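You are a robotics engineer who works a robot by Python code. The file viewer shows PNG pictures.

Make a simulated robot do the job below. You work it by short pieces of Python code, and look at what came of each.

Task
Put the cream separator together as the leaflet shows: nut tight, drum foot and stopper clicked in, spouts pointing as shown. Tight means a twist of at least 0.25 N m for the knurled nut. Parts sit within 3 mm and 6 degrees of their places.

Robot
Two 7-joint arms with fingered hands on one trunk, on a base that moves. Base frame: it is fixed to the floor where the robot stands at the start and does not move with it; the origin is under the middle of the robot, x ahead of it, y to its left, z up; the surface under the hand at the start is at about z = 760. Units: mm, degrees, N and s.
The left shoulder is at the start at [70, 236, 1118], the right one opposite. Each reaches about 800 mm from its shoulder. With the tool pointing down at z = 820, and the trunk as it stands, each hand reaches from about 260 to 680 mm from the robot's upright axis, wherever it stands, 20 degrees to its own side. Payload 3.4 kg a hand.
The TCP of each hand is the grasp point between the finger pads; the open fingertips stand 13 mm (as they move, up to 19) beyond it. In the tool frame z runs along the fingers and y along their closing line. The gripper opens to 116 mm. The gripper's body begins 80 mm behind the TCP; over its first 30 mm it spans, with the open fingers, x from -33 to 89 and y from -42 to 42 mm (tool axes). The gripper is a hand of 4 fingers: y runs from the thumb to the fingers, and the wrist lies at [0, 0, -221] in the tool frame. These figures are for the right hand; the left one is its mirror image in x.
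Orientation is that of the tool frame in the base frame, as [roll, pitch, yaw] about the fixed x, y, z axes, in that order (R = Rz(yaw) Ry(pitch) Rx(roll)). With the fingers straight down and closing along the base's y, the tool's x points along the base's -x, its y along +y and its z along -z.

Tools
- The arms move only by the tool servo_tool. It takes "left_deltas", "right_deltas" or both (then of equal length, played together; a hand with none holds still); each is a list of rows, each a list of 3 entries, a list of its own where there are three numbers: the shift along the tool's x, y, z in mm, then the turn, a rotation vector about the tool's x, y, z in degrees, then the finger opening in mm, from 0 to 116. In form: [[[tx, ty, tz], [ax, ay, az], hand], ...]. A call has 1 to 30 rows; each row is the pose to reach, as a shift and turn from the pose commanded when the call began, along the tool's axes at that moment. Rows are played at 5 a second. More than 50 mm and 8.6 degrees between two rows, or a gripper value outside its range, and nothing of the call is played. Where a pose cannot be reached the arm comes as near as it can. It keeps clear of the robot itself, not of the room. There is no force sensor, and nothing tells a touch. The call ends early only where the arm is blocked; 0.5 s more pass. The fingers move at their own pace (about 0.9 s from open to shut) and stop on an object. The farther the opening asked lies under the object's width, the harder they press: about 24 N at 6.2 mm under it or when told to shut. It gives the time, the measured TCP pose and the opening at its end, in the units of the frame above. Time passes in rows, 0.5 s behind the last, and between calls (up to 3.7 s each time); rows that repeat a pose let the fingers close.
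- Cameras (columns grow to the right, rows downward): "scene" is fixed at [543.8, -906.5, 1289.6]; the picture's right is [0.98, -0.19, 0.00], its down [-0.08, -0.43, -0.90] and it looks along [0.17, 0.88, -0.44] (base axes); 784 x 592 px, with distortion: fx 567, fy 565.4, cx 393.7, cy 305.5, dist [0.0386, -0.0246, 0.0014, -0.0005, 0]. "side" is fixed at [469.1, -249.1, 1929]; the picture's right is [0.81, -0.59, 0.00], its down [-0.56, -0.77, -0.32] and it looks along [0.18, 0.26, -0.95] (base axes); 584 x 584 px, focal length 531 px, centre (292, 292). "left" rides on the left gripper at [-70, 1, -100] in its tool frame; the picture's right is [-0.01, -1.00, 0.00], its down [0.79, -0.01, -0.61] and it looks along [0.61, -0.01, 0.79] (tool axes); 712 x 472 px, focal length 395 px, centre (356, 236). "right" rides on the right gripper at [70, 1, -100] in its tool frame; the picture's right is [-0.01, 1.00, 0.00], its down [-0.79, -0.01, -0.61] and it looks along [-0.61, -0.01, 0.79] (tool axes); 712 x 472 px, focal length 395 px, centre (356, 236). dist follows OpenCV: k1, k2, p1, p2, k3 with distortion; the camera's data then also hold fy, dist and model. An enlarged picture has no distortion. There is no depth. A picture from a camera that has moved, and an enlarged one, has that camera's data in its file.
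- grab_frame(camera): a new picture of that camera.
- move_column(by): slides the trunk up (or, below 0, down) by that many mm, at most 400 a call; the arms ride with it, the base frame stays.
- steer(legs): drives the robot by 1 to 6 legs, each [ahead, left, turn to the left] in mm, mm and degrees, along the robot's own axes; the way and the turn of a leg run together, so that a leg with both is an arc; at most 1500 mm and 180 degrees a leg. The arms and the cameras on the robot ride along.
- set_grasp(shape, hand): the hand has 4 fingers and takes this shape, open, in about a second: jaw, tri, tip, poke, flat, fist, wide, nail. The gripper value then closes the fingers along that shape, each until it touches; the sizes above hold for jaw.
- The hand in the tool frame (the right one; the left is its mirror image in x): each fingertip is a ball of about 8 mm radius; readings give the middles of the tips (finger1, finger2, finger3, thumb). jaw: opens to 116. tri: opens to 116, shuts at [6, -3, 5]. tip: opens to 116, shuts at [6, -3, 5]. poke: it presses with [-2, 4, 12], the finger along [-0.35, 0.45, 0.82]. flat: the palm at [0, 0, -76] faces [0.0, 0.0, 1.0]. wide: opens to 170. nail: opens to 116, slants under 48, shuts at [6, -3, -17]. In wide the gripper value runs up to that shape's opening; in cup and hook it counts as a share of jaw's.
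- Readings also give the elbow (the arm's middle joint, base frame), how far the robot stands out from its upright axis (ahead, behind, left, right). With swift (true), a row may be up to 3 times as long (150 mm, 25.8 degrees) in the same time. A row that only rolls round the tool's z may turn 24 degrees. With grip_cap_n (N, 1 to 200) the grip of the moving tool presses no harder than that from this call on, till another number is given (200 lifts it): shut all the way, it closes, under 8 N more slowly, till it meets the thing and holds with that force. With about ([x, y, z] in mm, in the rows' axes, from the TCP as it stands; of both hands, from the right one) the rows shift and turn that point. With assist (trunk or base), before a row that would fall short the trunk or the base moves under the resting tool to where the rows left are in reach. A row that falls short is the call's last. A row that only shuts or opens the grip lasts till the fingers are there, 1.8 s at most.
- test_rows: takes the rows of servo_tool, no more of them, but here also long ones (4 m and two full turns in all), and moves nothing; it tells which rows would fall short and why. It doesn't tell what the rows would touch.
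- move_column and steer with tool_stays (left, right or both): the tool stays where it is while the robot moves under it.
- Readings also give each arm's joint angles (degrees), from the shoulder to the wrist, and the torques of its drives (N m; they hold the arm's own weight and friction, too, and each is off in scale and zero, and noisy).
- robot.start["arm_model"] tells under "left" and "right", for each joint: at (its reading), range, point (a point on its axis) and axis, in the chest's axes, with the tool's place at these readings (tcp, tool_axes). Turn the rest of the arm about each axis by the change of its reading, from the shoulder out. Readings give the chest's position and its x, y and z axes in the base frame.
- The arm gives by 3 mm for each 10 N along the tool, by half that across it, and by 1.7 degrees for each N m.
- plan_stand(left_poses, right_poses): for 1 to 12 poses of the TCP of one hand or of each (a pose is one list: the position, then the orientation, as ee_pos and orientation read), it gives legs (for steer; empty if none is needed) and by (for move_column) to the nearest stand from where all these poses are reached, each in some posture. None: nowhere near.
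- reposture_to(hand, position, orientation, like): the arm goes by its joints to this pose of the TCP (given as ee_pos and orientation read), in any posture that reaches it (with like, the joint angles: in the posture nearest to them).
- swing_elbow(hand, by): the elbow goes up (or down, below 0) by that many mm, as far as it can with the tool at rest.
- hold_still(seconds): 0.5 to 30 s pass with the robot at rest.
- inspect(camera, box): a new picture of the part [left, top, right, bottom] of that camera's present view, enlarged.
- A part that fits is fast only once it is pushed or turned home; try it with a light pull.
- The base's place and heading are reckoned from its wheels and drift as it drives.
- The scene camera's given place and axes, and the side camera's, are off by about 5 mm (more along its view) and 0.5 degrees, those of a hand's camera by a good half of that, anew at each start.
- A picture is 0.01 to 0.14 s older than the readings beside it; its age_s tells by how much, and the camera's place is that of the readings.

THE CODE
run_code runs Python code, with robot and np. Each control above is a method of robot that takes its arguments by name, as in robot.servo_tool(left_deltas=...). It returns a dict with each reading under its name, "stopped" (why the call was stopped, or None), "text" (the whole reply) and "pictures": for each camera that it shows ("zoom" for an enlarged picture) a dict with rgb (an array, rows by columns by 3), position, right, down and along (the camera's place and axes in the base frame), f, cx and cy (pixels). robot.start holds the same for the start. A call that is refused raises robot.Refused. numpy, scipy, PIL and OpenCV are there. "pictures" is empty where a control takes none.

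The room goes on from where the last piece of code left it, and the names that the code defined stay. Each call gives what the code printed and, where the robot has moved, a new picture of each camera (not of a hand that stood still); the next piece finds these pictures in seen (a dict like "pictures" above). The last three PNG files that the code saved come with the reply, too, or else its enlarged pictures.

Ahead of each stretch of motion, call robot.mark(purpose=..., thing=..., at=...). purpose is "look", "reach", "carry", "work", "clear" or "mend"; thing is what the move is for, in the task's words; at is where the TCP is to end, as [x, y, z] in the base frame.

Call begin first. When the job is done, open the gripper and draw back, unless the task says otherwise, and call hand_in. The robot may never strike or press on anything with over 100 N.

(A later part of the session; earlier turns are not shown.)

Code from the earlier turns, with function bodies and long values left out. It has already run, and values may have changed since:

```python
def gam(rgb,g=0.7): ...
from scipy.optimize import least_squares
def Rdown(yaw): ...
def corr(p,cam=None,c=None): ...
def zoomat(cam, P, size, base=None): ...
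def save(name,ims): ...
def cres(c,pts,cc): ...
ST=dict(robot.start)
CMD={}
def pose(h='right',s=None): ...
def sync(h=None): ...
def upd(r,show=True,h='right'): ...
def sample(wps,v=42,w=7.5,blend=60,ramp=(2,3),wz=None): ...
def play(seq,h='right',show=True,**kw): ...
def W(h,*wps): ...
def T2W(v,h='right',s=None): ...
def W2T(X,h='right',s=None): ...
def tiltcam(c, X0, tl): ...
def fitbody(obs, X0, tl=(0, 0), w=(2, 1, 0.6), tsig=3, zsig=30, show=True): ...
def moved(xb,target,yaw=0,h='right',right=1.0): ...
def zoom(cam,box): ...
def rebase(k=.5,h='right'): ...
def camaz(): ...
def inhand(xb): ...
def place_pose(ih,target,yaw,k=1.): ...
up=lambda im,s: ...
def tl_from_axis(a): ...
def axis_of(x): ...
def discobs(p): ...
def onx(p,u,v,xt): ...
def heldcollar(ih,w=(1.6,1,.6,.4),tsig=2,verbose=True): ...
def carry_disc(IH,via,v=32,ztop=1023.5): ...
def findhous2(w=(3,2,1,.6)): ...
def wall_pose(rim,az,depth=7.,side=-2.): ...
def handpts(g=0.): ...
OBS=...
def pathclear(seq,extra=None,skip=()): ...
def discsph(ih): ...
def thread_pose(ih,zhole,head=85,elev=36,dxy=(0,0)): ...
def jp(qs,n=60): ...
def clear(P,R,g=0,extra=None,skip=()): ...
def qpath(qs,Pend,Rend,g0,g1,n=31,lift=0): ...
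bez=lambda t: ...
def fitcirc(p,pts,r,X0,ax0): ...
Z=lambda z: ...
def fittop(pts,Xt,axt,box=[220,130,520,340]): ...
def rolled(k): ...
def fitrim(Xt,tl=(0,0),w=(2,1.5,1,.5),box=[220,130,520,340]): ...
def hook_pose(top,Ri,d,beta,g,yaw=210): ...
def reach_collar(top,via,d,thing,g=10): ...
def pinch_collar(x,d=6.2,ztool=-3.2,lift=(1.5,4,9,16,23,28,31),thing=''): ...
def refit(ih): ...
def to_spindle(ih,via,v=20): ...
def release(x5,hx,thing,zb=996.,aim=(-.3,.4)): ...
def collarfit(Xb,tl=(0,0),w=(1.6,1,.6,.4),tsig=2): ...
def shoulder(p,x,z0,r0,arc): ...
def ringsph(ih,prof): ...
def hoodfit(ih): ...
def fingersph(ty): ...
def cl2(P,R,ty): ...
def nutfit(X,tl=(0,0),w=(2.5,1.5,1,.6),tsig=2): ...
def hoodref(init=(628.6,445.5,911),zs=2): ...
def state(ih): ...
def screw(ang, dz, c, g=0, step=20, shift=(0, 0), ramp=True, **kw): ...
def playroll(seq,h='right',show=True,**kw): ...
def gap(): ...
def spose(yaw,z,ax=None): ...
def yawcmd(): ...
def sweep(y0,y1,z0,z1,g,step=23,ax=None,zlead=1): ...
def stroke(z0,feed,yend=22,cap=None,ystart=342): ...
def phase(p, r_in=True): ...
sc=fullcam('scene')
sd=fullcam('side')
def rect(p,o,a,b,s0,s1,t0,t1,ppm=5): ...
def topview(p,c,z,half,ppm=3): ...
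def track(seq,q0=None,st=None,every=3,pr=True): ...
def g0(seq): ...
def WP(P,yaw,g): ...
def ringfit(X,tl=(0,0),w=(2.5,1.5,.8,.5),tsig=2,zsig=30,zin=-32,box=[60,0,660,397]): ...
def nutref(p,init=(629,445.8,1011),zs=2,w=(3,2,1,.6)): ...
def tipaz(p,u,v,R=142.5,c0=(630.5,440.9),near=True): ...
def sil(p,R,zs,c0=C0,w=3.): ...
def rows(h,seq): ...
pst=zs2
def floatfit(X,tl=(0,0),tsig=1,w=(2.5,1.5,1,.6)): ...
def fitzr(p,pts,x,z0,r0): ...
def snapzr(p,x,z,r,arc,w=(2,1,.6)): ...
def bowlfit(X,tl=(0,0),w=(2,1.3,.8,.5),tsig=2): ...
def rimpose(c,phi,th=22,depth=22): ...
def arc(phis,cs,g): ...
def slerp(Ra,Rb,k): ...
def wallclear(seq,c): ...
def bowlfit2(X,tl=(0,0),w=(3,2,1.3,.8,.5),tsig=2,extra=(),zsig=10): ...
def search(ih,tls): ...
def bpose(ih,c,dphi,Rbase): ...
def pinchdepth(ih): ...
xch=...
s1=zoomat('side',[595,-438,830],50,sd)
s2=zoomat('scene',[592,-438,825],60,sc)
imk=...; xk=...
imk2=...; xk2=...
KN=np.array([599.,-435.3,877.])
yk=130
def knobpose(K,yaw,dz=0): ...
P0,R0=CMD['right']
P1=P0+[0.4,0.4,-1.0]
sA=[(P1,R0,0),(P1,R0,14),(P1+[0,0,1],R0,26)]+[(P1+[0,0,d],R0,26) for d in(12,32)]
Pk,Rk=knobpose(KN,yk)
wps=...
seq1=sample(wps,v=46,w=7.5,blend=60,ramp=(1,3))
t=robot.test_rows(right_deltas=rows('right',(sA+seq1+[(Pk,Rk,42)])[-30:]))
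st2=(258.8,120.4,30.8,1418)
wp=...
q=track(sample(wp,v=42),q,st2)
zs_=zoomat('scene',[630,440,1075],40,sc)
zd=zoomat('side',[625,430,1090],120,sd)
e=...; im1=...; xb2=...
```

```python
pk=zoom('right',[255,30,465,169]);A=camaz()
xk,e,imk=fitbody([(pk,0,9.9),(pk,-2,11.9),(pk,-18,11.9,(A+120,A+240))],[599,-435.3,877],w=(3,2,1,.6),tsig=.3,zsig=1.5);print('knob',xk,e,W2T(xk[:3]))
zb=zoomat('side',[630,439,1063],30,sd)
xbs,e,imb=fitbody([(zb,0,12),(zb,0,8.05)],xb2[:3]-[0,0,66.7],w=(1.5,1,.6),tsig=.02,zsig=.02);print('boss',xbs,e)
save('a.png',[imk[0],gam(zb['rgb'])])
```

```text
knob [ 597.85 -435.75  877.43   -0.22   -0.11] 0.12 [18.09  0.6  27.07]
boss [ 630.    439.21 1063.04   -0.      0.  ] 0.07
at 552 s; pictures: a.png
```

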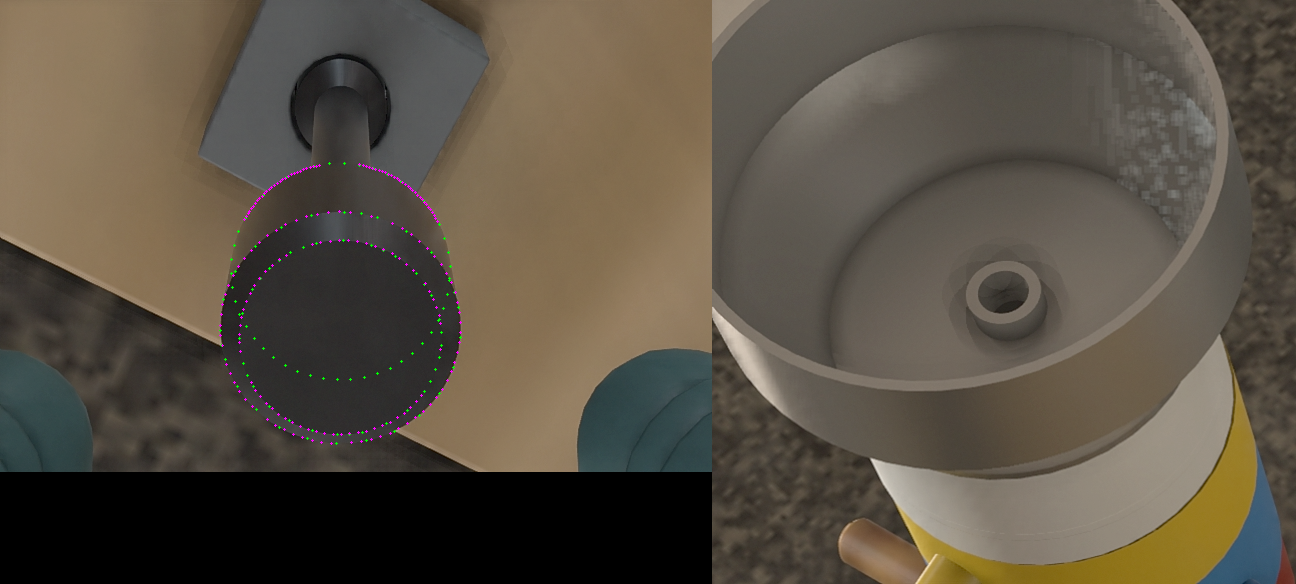

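```python
P0,R0=CMD['right'];Pg=P0+R0@(W2T(xk[:3])-[19.2,-0.3,-4.5])
seq=sample(W('right',(Pg,None,38)),v=16,ramp=(1,2))+[(Pg,R0,8)]*4
play(seq,grip_cap_n=14)
def knobfit(X,tl=(0,0),tsig=.5,w=(2,1.3,.8,.5)):
    pk=zoom('right',[225,40,485,212]);A=camaz()
    x,e,ims=fitbody([(pk,0,9.9),(pk,-2,11.9,(A+125,A+235)),(pk,-2,11.9,(A-50,A+50)),(pk,-18,11.9,(A+130,A+230))],X,tl,w=w,tsig=tsig,zsig=3);ih=inhand(x);print('knob',x,e,'in tool',ih[0],ih[1]*100);return x,ih,ims
xk,ihk,ims=knobfit(xk[:3])
zs_=zoomat('scene',[592,-438,840],70,sc)
save('a.png',[ims[0],gam(zs_['rgb'])])
```

```text
t 554.8 stop None right [ 611.8 -449.   872.4] [-179.9, 0.0, 129.8] w 17.6 | err [-0.82  1.13 -0.53] [-0.06  0.08 -0.2 ]
  q [82.7, 129.9, -128.2, 80.6, 105.2, -48.2, -65.9] tq [-4.62, 1.29, 5.17, -1.58, -0.04, -0.25, -0.28] elb [415.3, -323.1, 1290.8] chest [258.2, 118.1, 1289.9]
  tips [[19.1, 18.0, 3.8], [-19.3, 5.8, -0.1], [-18.8, -5.7, -0.5], [19.0, -15.5, 3.7]]
knob [ 598.34 -434.18  878.75    0.73   -6.84] 0.57 in tool [20.   -0.87 -6.35] [  6.65 -10.13 -99.26]
at 555 s; pictures: scene, right, side, a.png
```

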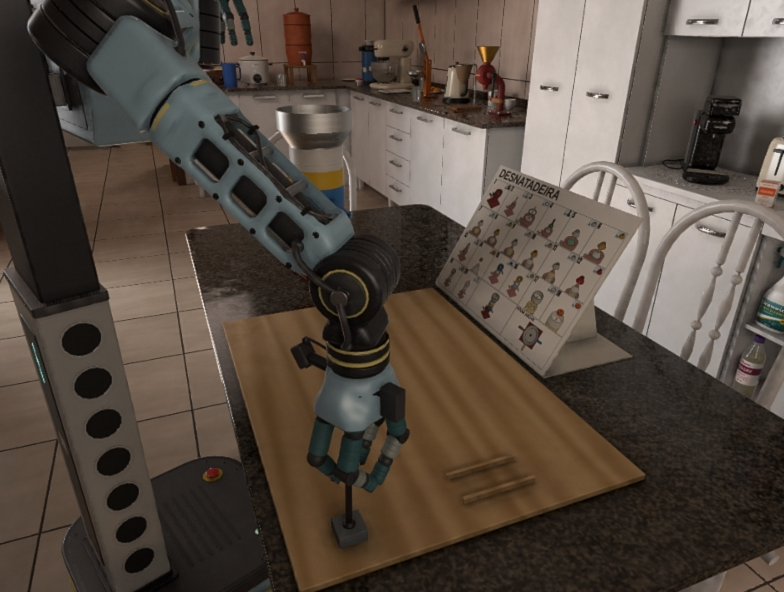

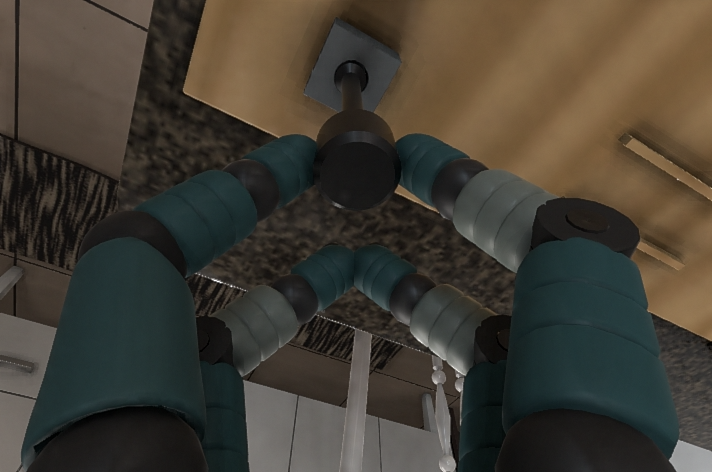

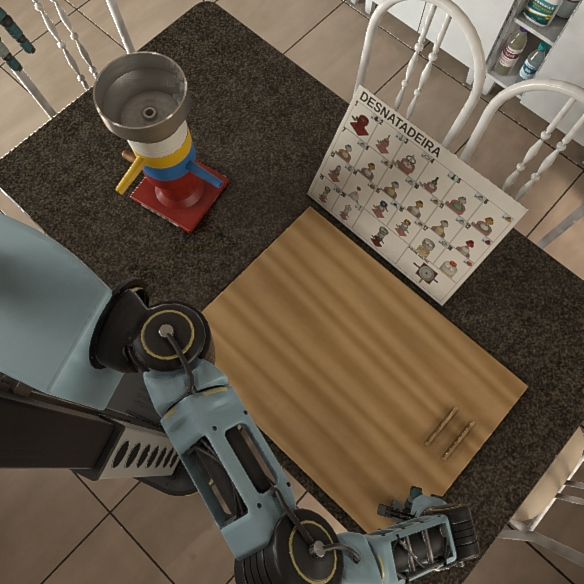

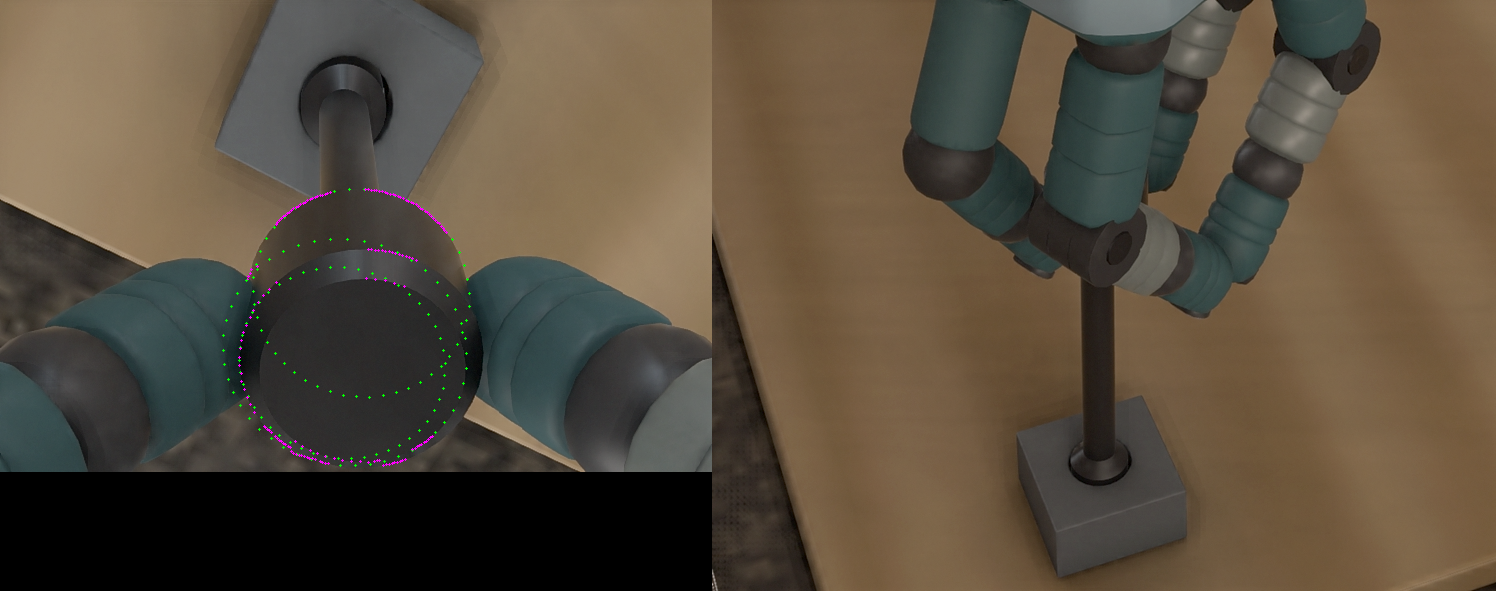

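```python
xk,ihk,ims=knobfit(T2W(np.array([19.0,1.3,-5.])),tsig=.3,w=(1.2,.8,.5))
robot.mark(purpose='carry',thing='stopper',at=[641,430,1160])
P0,R0=CMD['right']
play([(P0+[0,0,d],R0,8) for d in(1.5,4,8,14,21,28)])
xk,ihk,ims2=knobfit(T2W(ihk[0]),tl=xk[3:],tsig=.3,w=(1.2,.8,.5))
zs_=zoomat('scene',[592,-438,850],70,sc)
save('a.png',[ims[0],ims2[0]]);save('b.png',up(gam(zs_['rgb']),2))
```

```text
knob [ 601.1  -434.34  876.21   -1.12    1.42] 0.45 in tool [18.11  1.16 -3.81] [ -0.08   2.98 -99.96]
t 556.5 stop None right [ 611.9 -450.6  900.6] [-179.9, 0.0, 129.8] w 17.6 | err [-0.72 -0.47 -0.33] [-0.06  0.08 -0.2 ]
  q [78.4, 132.6, -122.1, 84.1, 105.1, -51.1, -65.3] tq [-5.1, 2.89, 5.87, -1.56, 0.06, -0.28, -0.29] elb [401.0, -320.2, 1306.9] chest [258.0, 118.2, 1289.8]
  tips [[19.1, 18.0, 3.8], [-19.3, 5.8, -0.1], [-18.8, -5.7, -0.5], [19.0, -15.5, 3.7]]
knob [ 601.32 -436.02  904.11   -1.19    1.76] 0.44 in tool [17.98  1.19 -3.51] [ -0.37   3.51 -99.94]
at 557 s; pictures: scene, right, side, a.png, b.png
```

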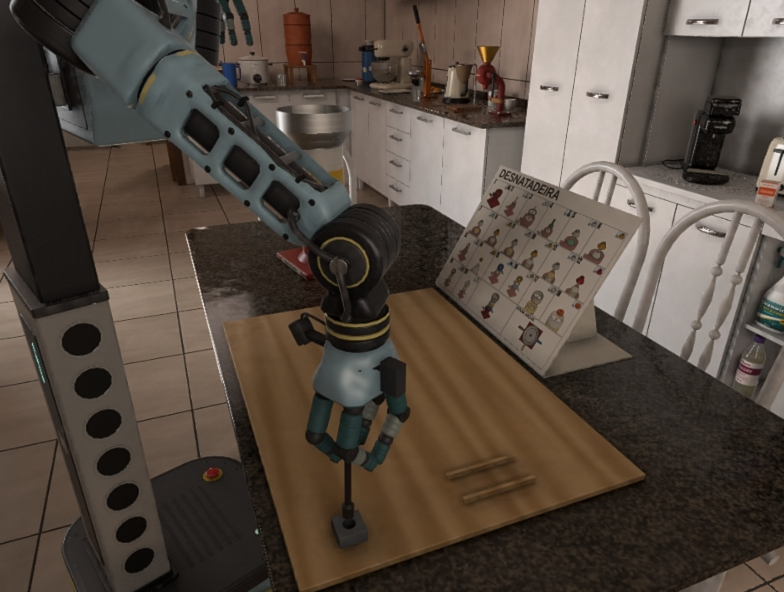

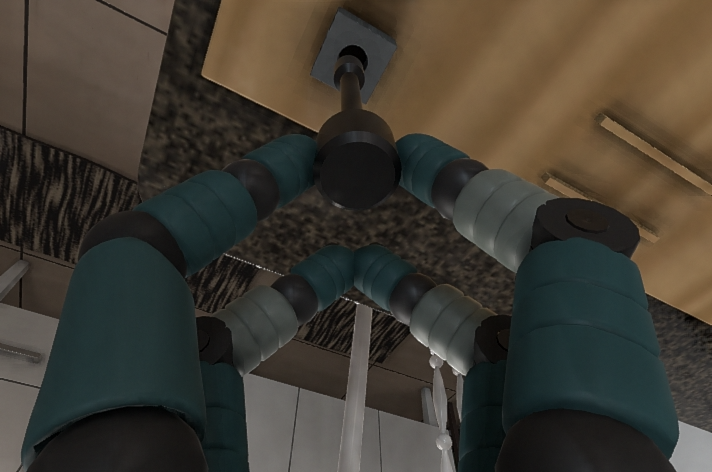

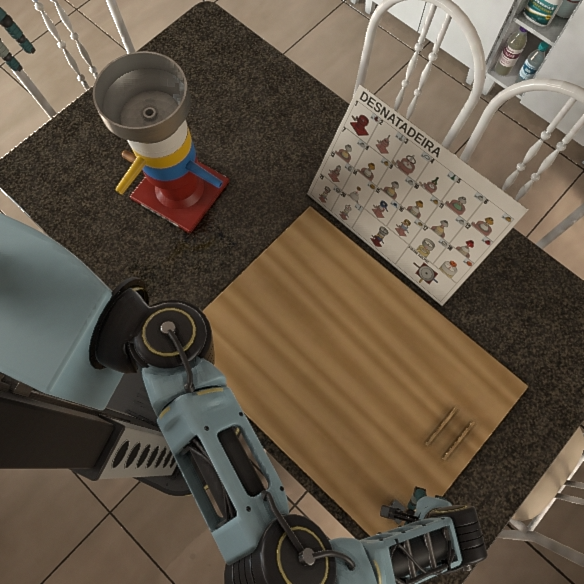

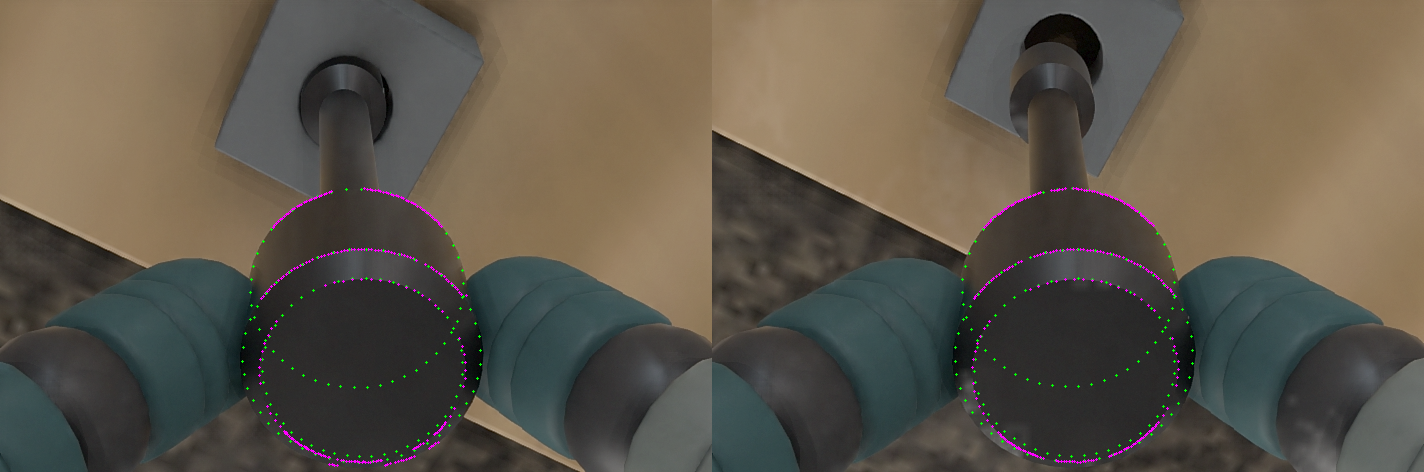

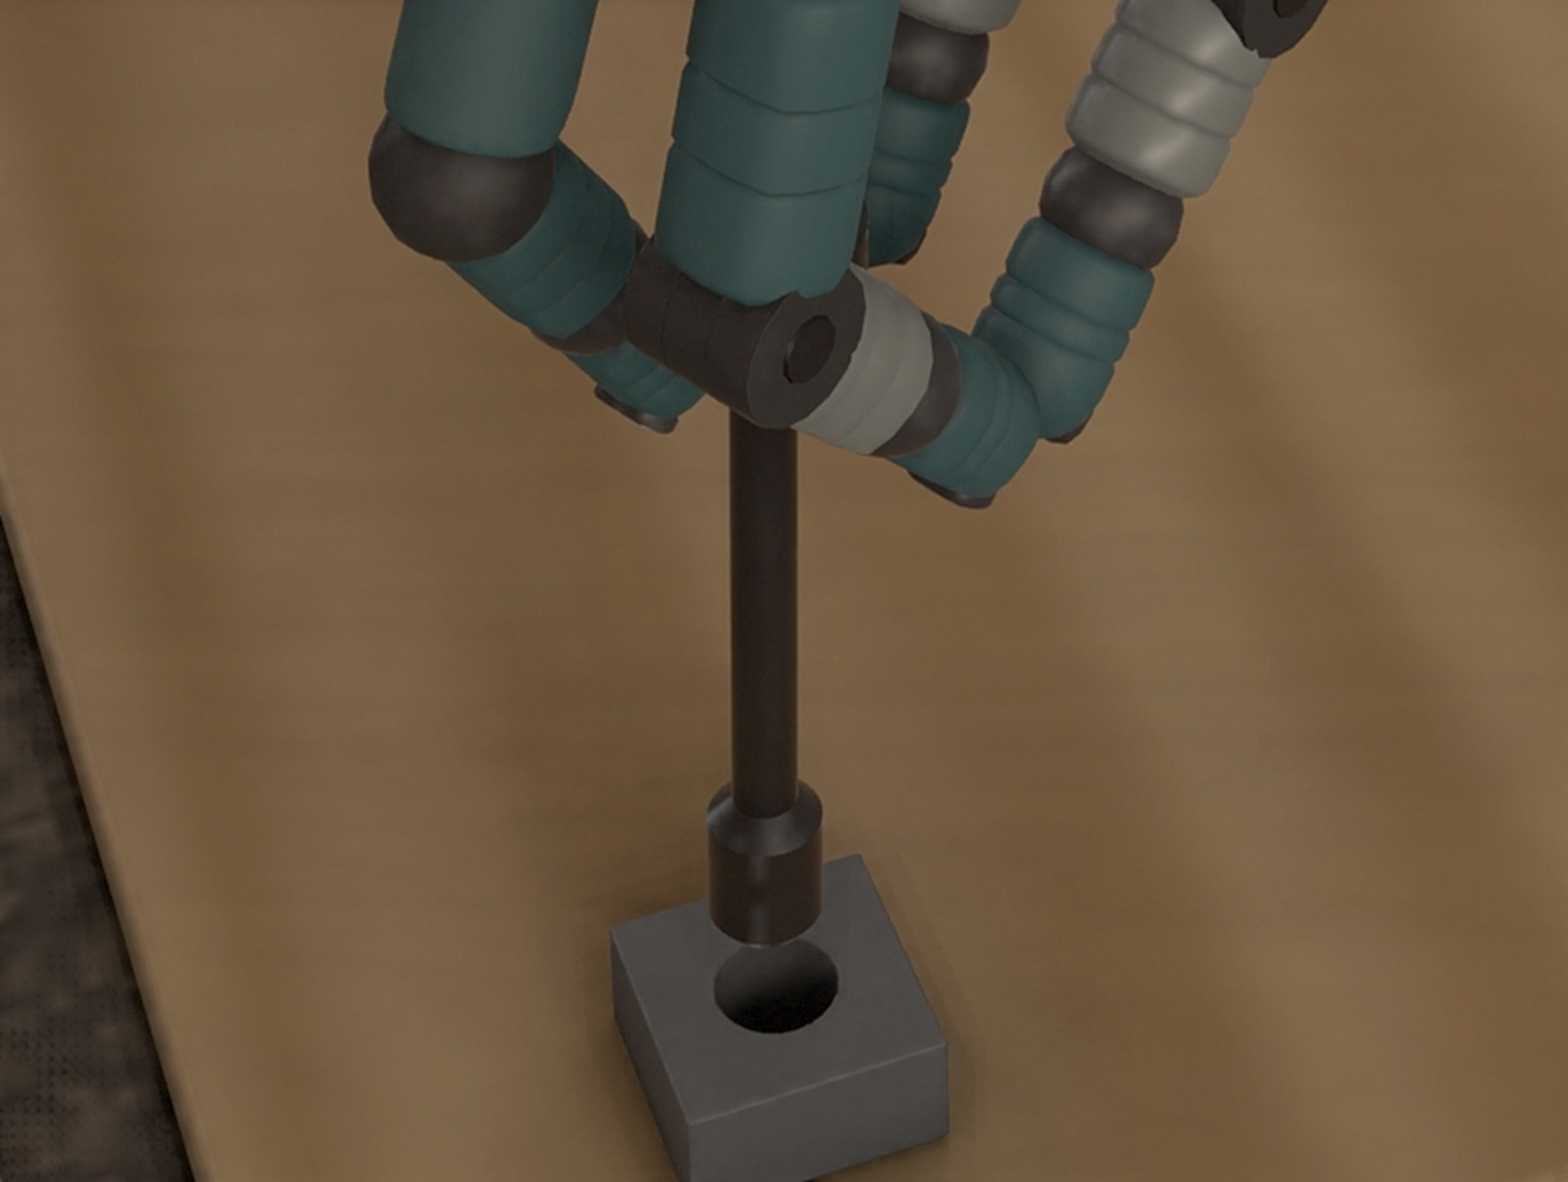

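```python
c=corr(zs_);xs=np.r_[xk[:3]-[9.7,3.2,-1.2],xk[3:]]
def dims(pts,z0,r0,x):
    pts=np.array(pts)/2
    s=least_squares(lambda y:cres(tiltcam(c,x[:3]+[y[2],0,0],x[3:]),pts,(0,0,y[0],y[1])),[z0,r0,0]);return np.round(s.x,2),round(abs(s.fun).max(),2)
print('shoulder',dims([(707,814),(765,855),(822,814),(728,845),(803,845)],-88,7.4,xs))
print('bottom',dims([(710,905),(765,945),(820,905),(730,936),(801,936)],-104,7.4,xs))
print('rod foot',dims([(733,797),(765,819),(797,797),(745,814),(786,814)],-84,4,xs))
pk=zoom('right',[315,40,385,100])
save('a.png',gam(pk['rgb']))
```

```text
shoulder (array([-86.19,   6.88,  -0.1 ]), np.float64(0.59))
bottom (array([-100.65,    6.65,   -0.06]), np.float64(0.57))
rod foot (array([-83.56,   3.83,  -0.07]), np.float64(0.36))
at 557 s; pictures: a.png
```

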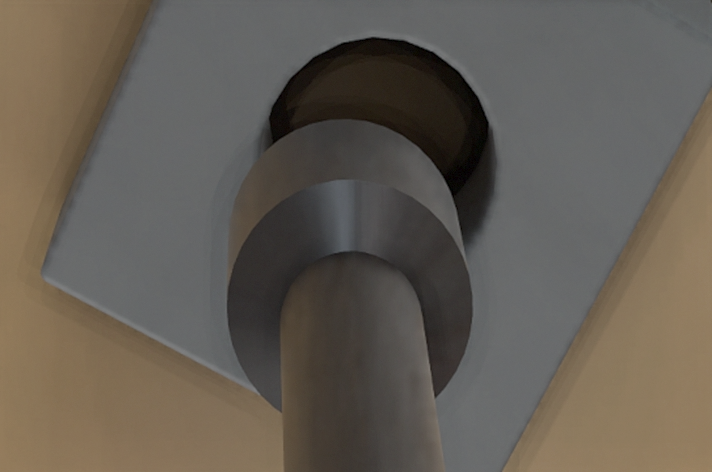

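```python
def stopfit(X,tl=(0,0),tsig=3,w=(1.5,1,.6),plug=True):
    pk=zoom('right',[225,30,485,212]);A=camaz()
    ob=[(pk,0,9.9),(pk,-2,11.9,(A+125,A+235)),(pk,-18,11.9,(A+130,A+230))]
    if plug: ob+=[(pk,-87,6.93,(A+55,A+305)),(pk,-101.5,6.93,(A+125,A+235))]
    x,e,ims=fitbody(ob,X,tl,w=w,tsig=tsig,zsig=2);ih=inhand(x);print('stopper',x,e,'in tool',ih[0],ih[1]*100);return x,ih,ims,pk
xk,ihk,ims,pk=stopfit(xk[:3],xk[3:])
old=(CMD['right'][0].copy(),CMD['right'][1].copy());z0=ST['chest position'][2]
r=robot.move_column(by=125);upd(r,False);sync('left');CMD['right']=(old[0]+[0,0,125],old[1]);upd(r)
stand=(258.8,120.4,30.8,1413.5)
xk,ihk,ims2,pk=stopfit(T2W(ihk[0]),xk[3:])
save('a.png',[ims[0],ims2[0]])
```

```text
stopper [ 600.7  -435.24  906.68   -1.39    1.81] 0.38 in tool [18.97  1.21 -6.08] [ -0.15   3.81 -99.93]
t 558.6 stop None right [ 611.9 -449.7 1026.3] [-179.9, 0.0, 129.8] w 17.5 | err [-0.72  0.43  0.37] [-0.06  0.08 -0.2 ]
  q [78.5, 132.9, -121.8, 84.2, 104.9, -51.5, -65.3] tq [-4.39, 1.87, 5.65, -1.22, -0.06, -0.24, -0.21] elb [402.2, -325.1, 1429.7] chest [257.9, 117.3, 1411.4]
  tips [[19.1, 18.0, 3.8], [-19.3, 5.8, -0.1], [-18.8, -5.7, -0.5], [19.0, -15.5, 3.7]]
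stopper [ 600.5  -434.44 1032.35   -1.2     1.43] 0.26 in tool [19.02  1.   -6.05] [  0.01   3.09 -99.95]
at 559 s; pictures: scene, right, left, side, a.png
```

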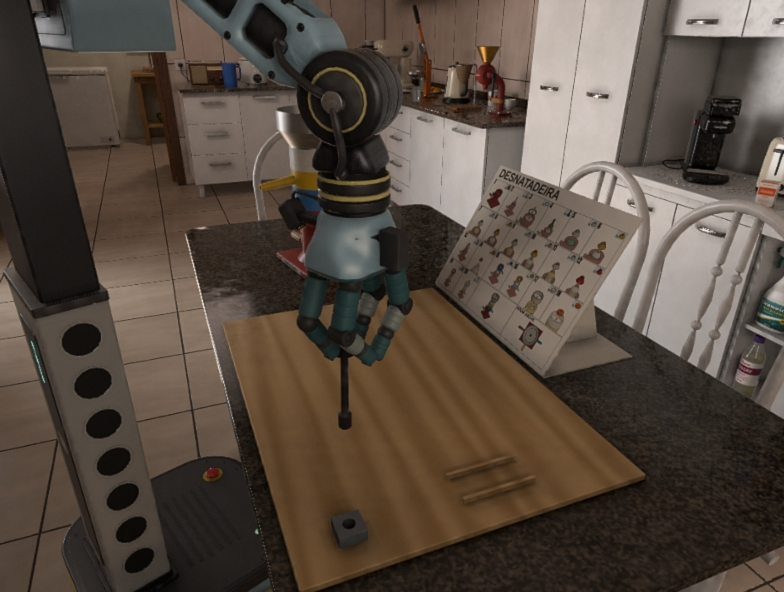

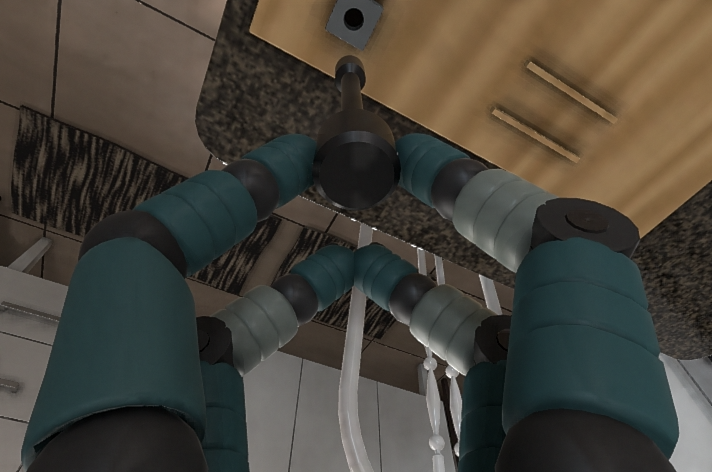

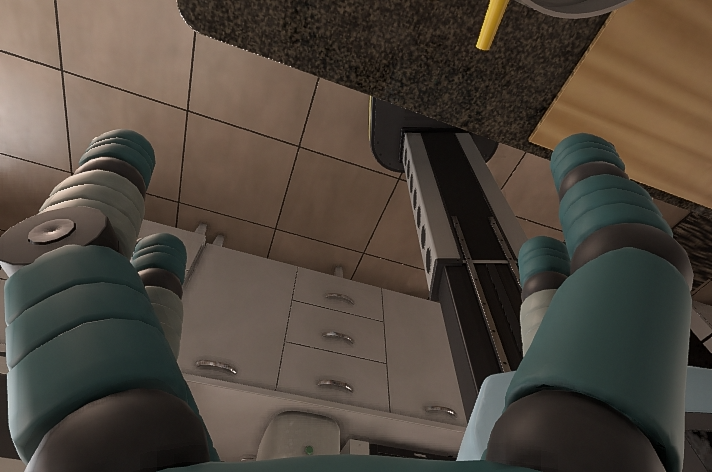

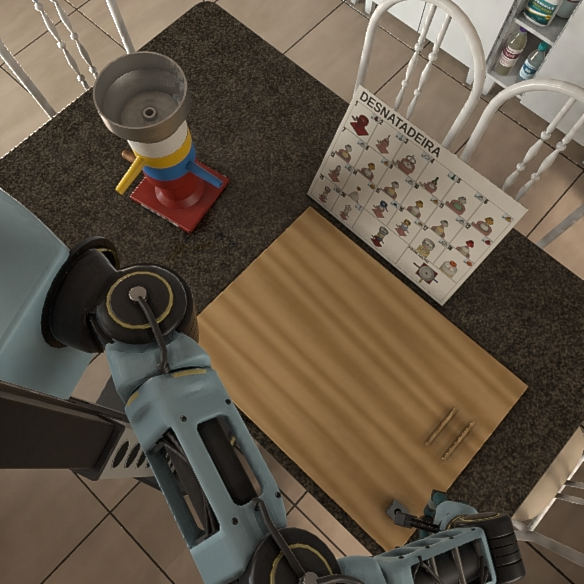

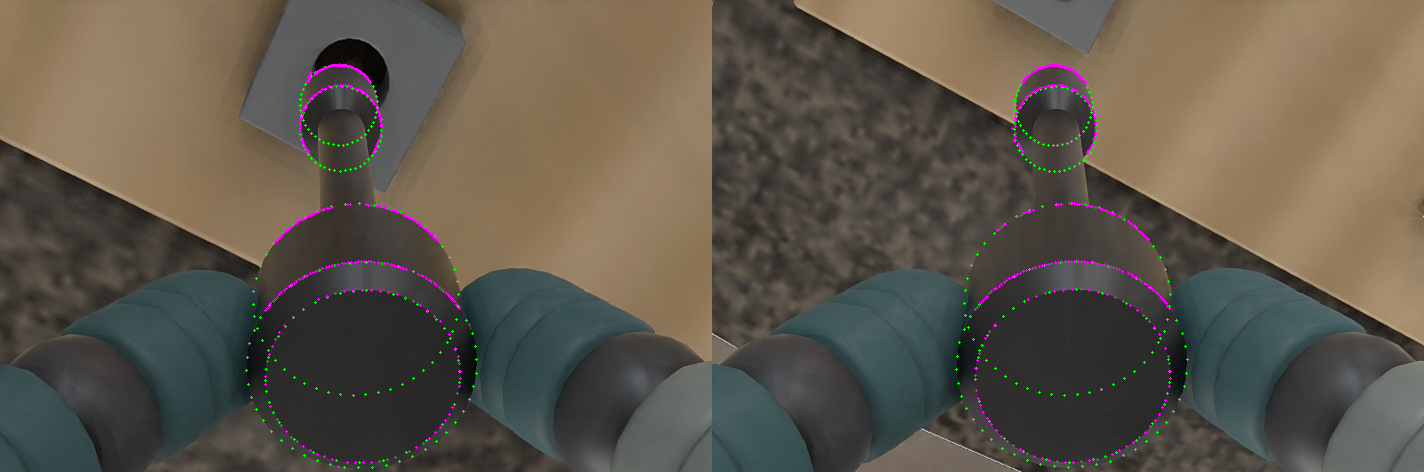

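```python
OBS.pop('stop',None)
P0,R0=CMD['right'];HB=np.array([628.8,445.6])
cs=[[690,-250,1080],[735,-30,1150],[718,200,1240],[668,350,1262],[*HB,1258]]
wps=[(P0,R0,8)]+[(*place_pose(ihk,c,yk),8) for c in cs]
seq=sample(wps,v=42,w=6,blend=50,ramp=(3,2))
Pe,Re=place_pose(ihk,[*HB,1181],yk);Pl=seq[-1][0]
seq2=[(Pl+(Pe-Pl)*k,Re,8) for k in(.15,.45,.75,.93,1)]
ex=np.array([[*(ihk[0]-d*ihk[1]),8] for d in(40,70,98)])
print(len(seq+seq2),pathclear(seq,ex));q=track(seq+seq2,pr=False)
t=robot.test_rows(right_deltas=rows('right',(seq+seq2)[-30:]));print(t['text'][:100])
```

```text
31 {'bowl': (22.0, 25)}
worst margin (np.float64(14.3), 2, 1) max err 0.0
every row is in reach
right fingertips at the last pose, as now bent (base frame): [[642.0, 457.0, 1
at 559 s; pictures: scene, side
```

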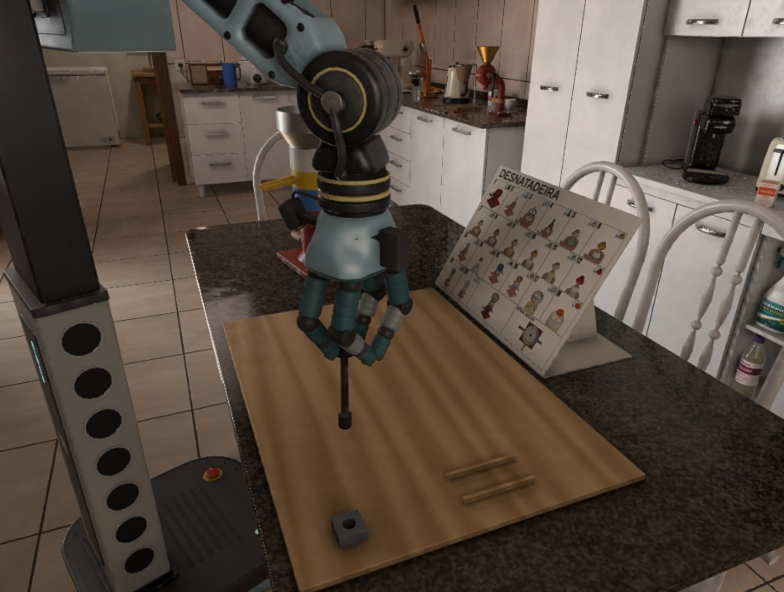

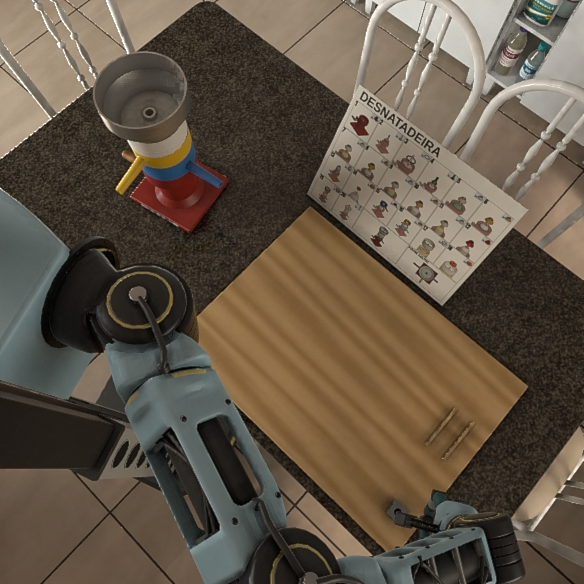

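```python
seq2=[(Pl+(Pe-Pl)*k,Re,8) for k in(.2,.55,.85,1)]
play(seq+seq2)
xk,ihk,ims,pk=stopfit(T2W(ihk[0]),tl_from_axis(pose()[1]@ihk[1]))
def bossfit(init):
    A=camaz();pb=zoom('right',[60,0,650,391]);pz=zoom('right',[305,20,405,100])
    x,e,ims=fitbody([(pz,0,12,(A+40,A+320)),(pz,0,8.05,(A+90,A+270)),(pb,-10.2,58.7,(A+30,A+110)),(pb,-10.2,58.7,(A-110,A-30)),(pb,66.7,81.25,(A+50,A+110)),(pb,66.7,81.25,(A-110,A-50))],init,w=(3,2,1,.6),tsig=.05,zsig=3);print('boss',x,e);return x,ims
xo,imo=bossfit([*HB,1062.5])
tip=xk[:3]-106*axis_of(xk);print('tip - boss',tip-xo[:3],'knob - boss',xk[:3]-xo[:3])
zb=zoomat('side',[630,439,1085],30,sd)
save('a.png',[ims[0],imo[0]]);save('b.png',[imo[1],gam(zb['rgb'])])
```

```text
t 565.9 stop None right [ 640.2  429.7 1176. ] [178.6, -0.2, 130.0] w 17.4 | err [-0.21 -0.81  1.08] [-0.09  0.41  0.  ]
  q [82.9, -1.3, -83.4, 67.7, 79.5, -92.6, 58.8] tq [13.37, -0.84, 6.52, 1.13, 0.1, -0.18, -0.26] elb [652.2, 118.1, 1384.9] chest [258.9, 122.1, 1415.1]
  tips [[18.5, 17.3, 3.8], [-19.3, 5.8, -0.1], [-18.8, -5.7, -0.5], [19.0, -15.5, 3.7]]
stopper [ 628.62  444.37 1181.99    0.92   -0.63] 0.44 in tool [18.71  0.7  -5.91] [  -0.17    0.57 -100.  ]
boss [ 628.91  444.94 1064.01    0.      0.  ] 0.38
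tip - boss [ 0.88  1.13 12.  ] knob - boss [ -0.29  -0.57 117.98]
at 566 s; pictures: scene, right, side, a.png, b.png
```

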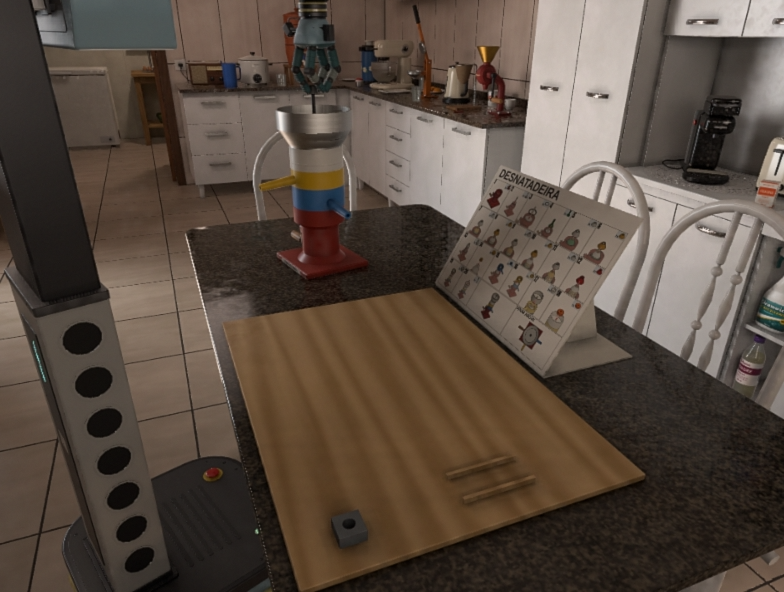

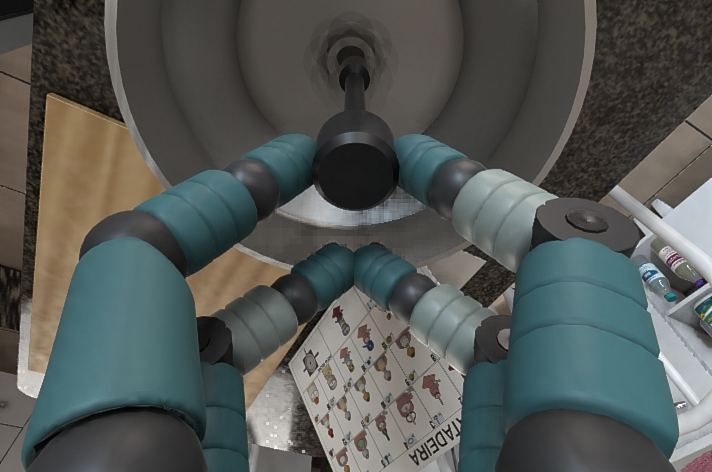

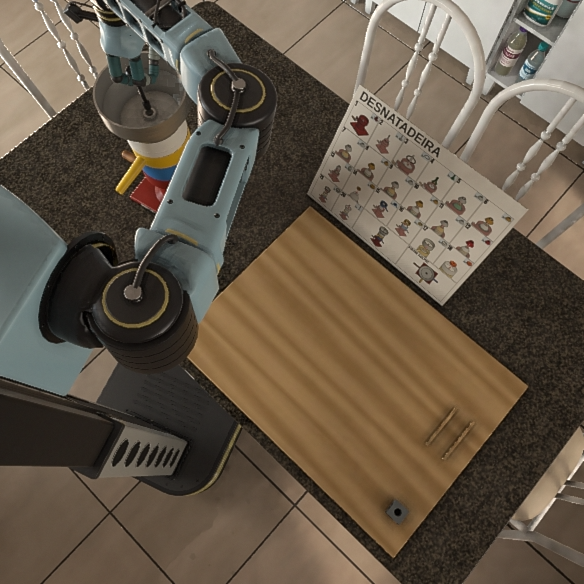

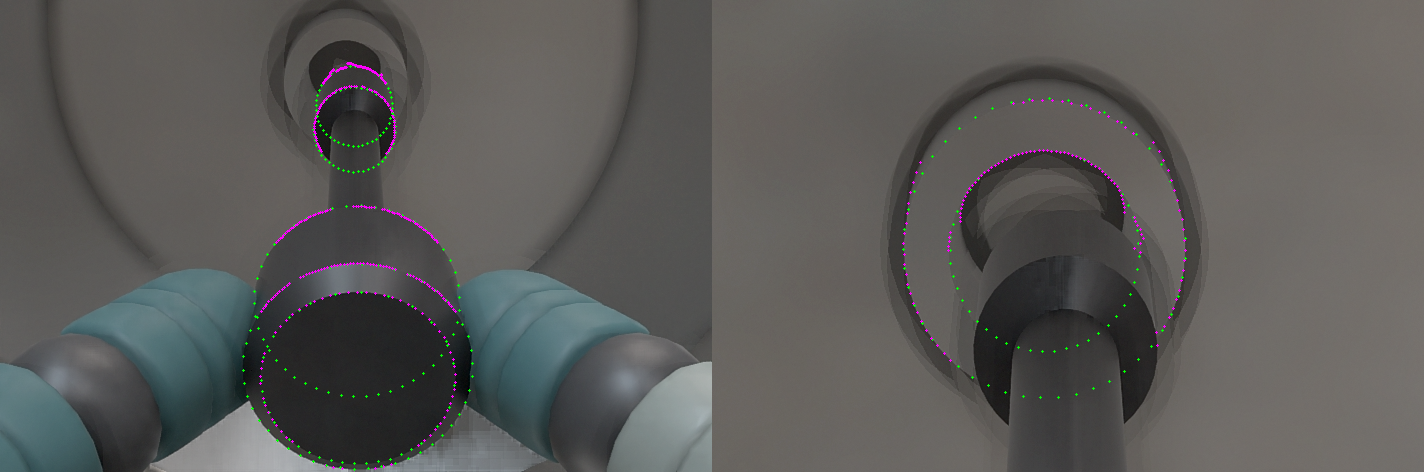

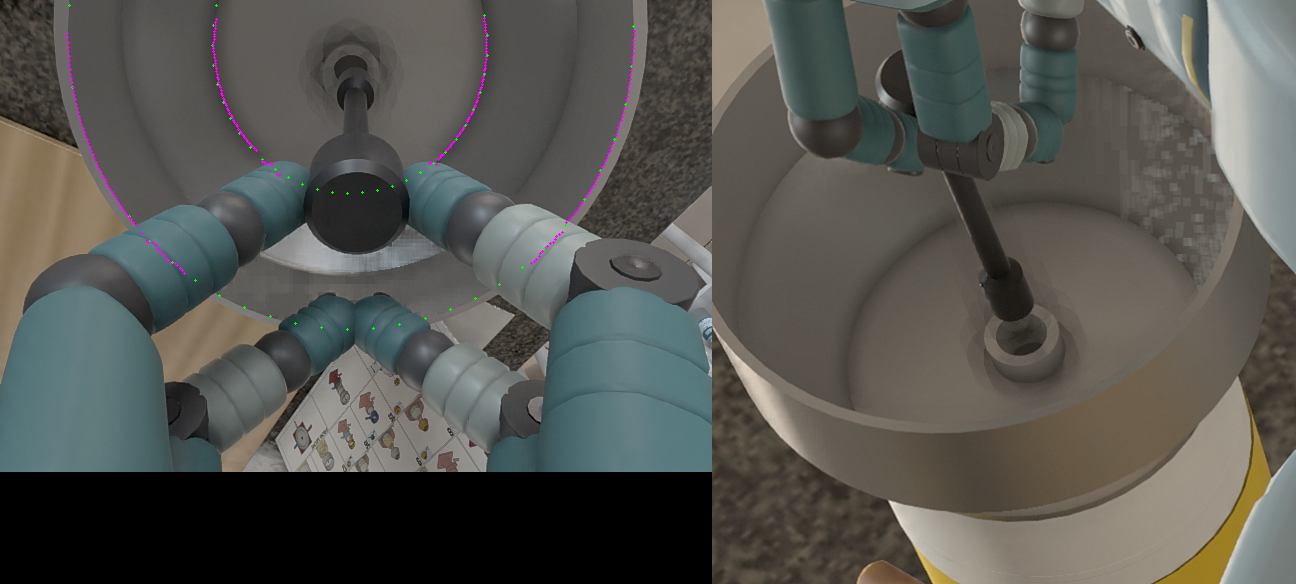

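```python
rebase(.5)
xt=np.r_[tip,xk[3:]];P1,R1=moved(xt,[xo[0],xo[1],xo[2]]);P0,R0=CMD['right'];print(P1-P0)
seq=[(P1+[0,0,d],R1,8) for d in(9,5,2,-1,-4,-7,-10)]
play(seq)
xk,ihk,ims,pk=stopfit(T2W(ihk[0]),(0,0))
def bossfit(init):
    A=camaz();pb=zoom('right',[20,0,690,444]);pz=zoom('right',[305,30,405,110])
    x,e,ims=fitbody([(pz,0,12,(A+60,A+300)),(pb,-10.2,58.7,(A+50,A+110)),(pb,-10.2,58.7,(A-110,A-50)),(pb,66.7,81.25,(A+70,A+110)),(pb,66.7,81.25,(A-110,A-70))],init,w=(2,1,.6),tsig=.05,zsig=3);print('boss',x,e);return x,ims
xo,imo=bossfit(xo[:3])
tip=xk[:3]-106*axis_of(xk);print('tip - boss',tip-xo[:3],'knob - boss',xk[:3]-xo[:3])
zb=zoomat('side',[630,439,1085],30,sd);zs_=zoomat('scene',[630,440,1130],40,sc)
save('a.png',[ims[0],imo[0]]);save('b.png',[gam(zs_['rgb']),gam(zb['rgb'])])
```

```text
[  0.22   0.46 -11.88]
t 567.8 stop None right [ 639.9  430.4 1152.8] [179.4, 0.5, 130.2] w 17.4 | err [-0.63 -0.17 -0.78] [-0.18 -0.27  0.2 ]
  q [80.9, -2.5, -84.6, 65.2, 78.4, -91.4, 57.8] tq [12.71, -1.88, 6.1, 0.87, 0.01, -0.05, -0.26] elb [646.5, 123.6, 1371.9] chest [258.9, 122.2, 1415.1]
  tips [[18.5, 17.3, 3.8], [-19.3, 5.8, -0.1], [-18.8, -5.7, -0.5], [19.0, -15.5, 3.7]]
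stopper [ 628.28  445.12 1158.65    0.01   -0.27] 0.45 in tool [18.69  0.69 -6.01] [  -0.58    0.68 -100.  ]
boss [ 628.64  444.85 1062.3     0.     -0.  ] 0.38
tip - boss [ 0.14  0.29 -9.65] knob - boss [-0.35  0.28 96.35]
at 568 s; pictures: scene, right, side, a.png, b.png
```

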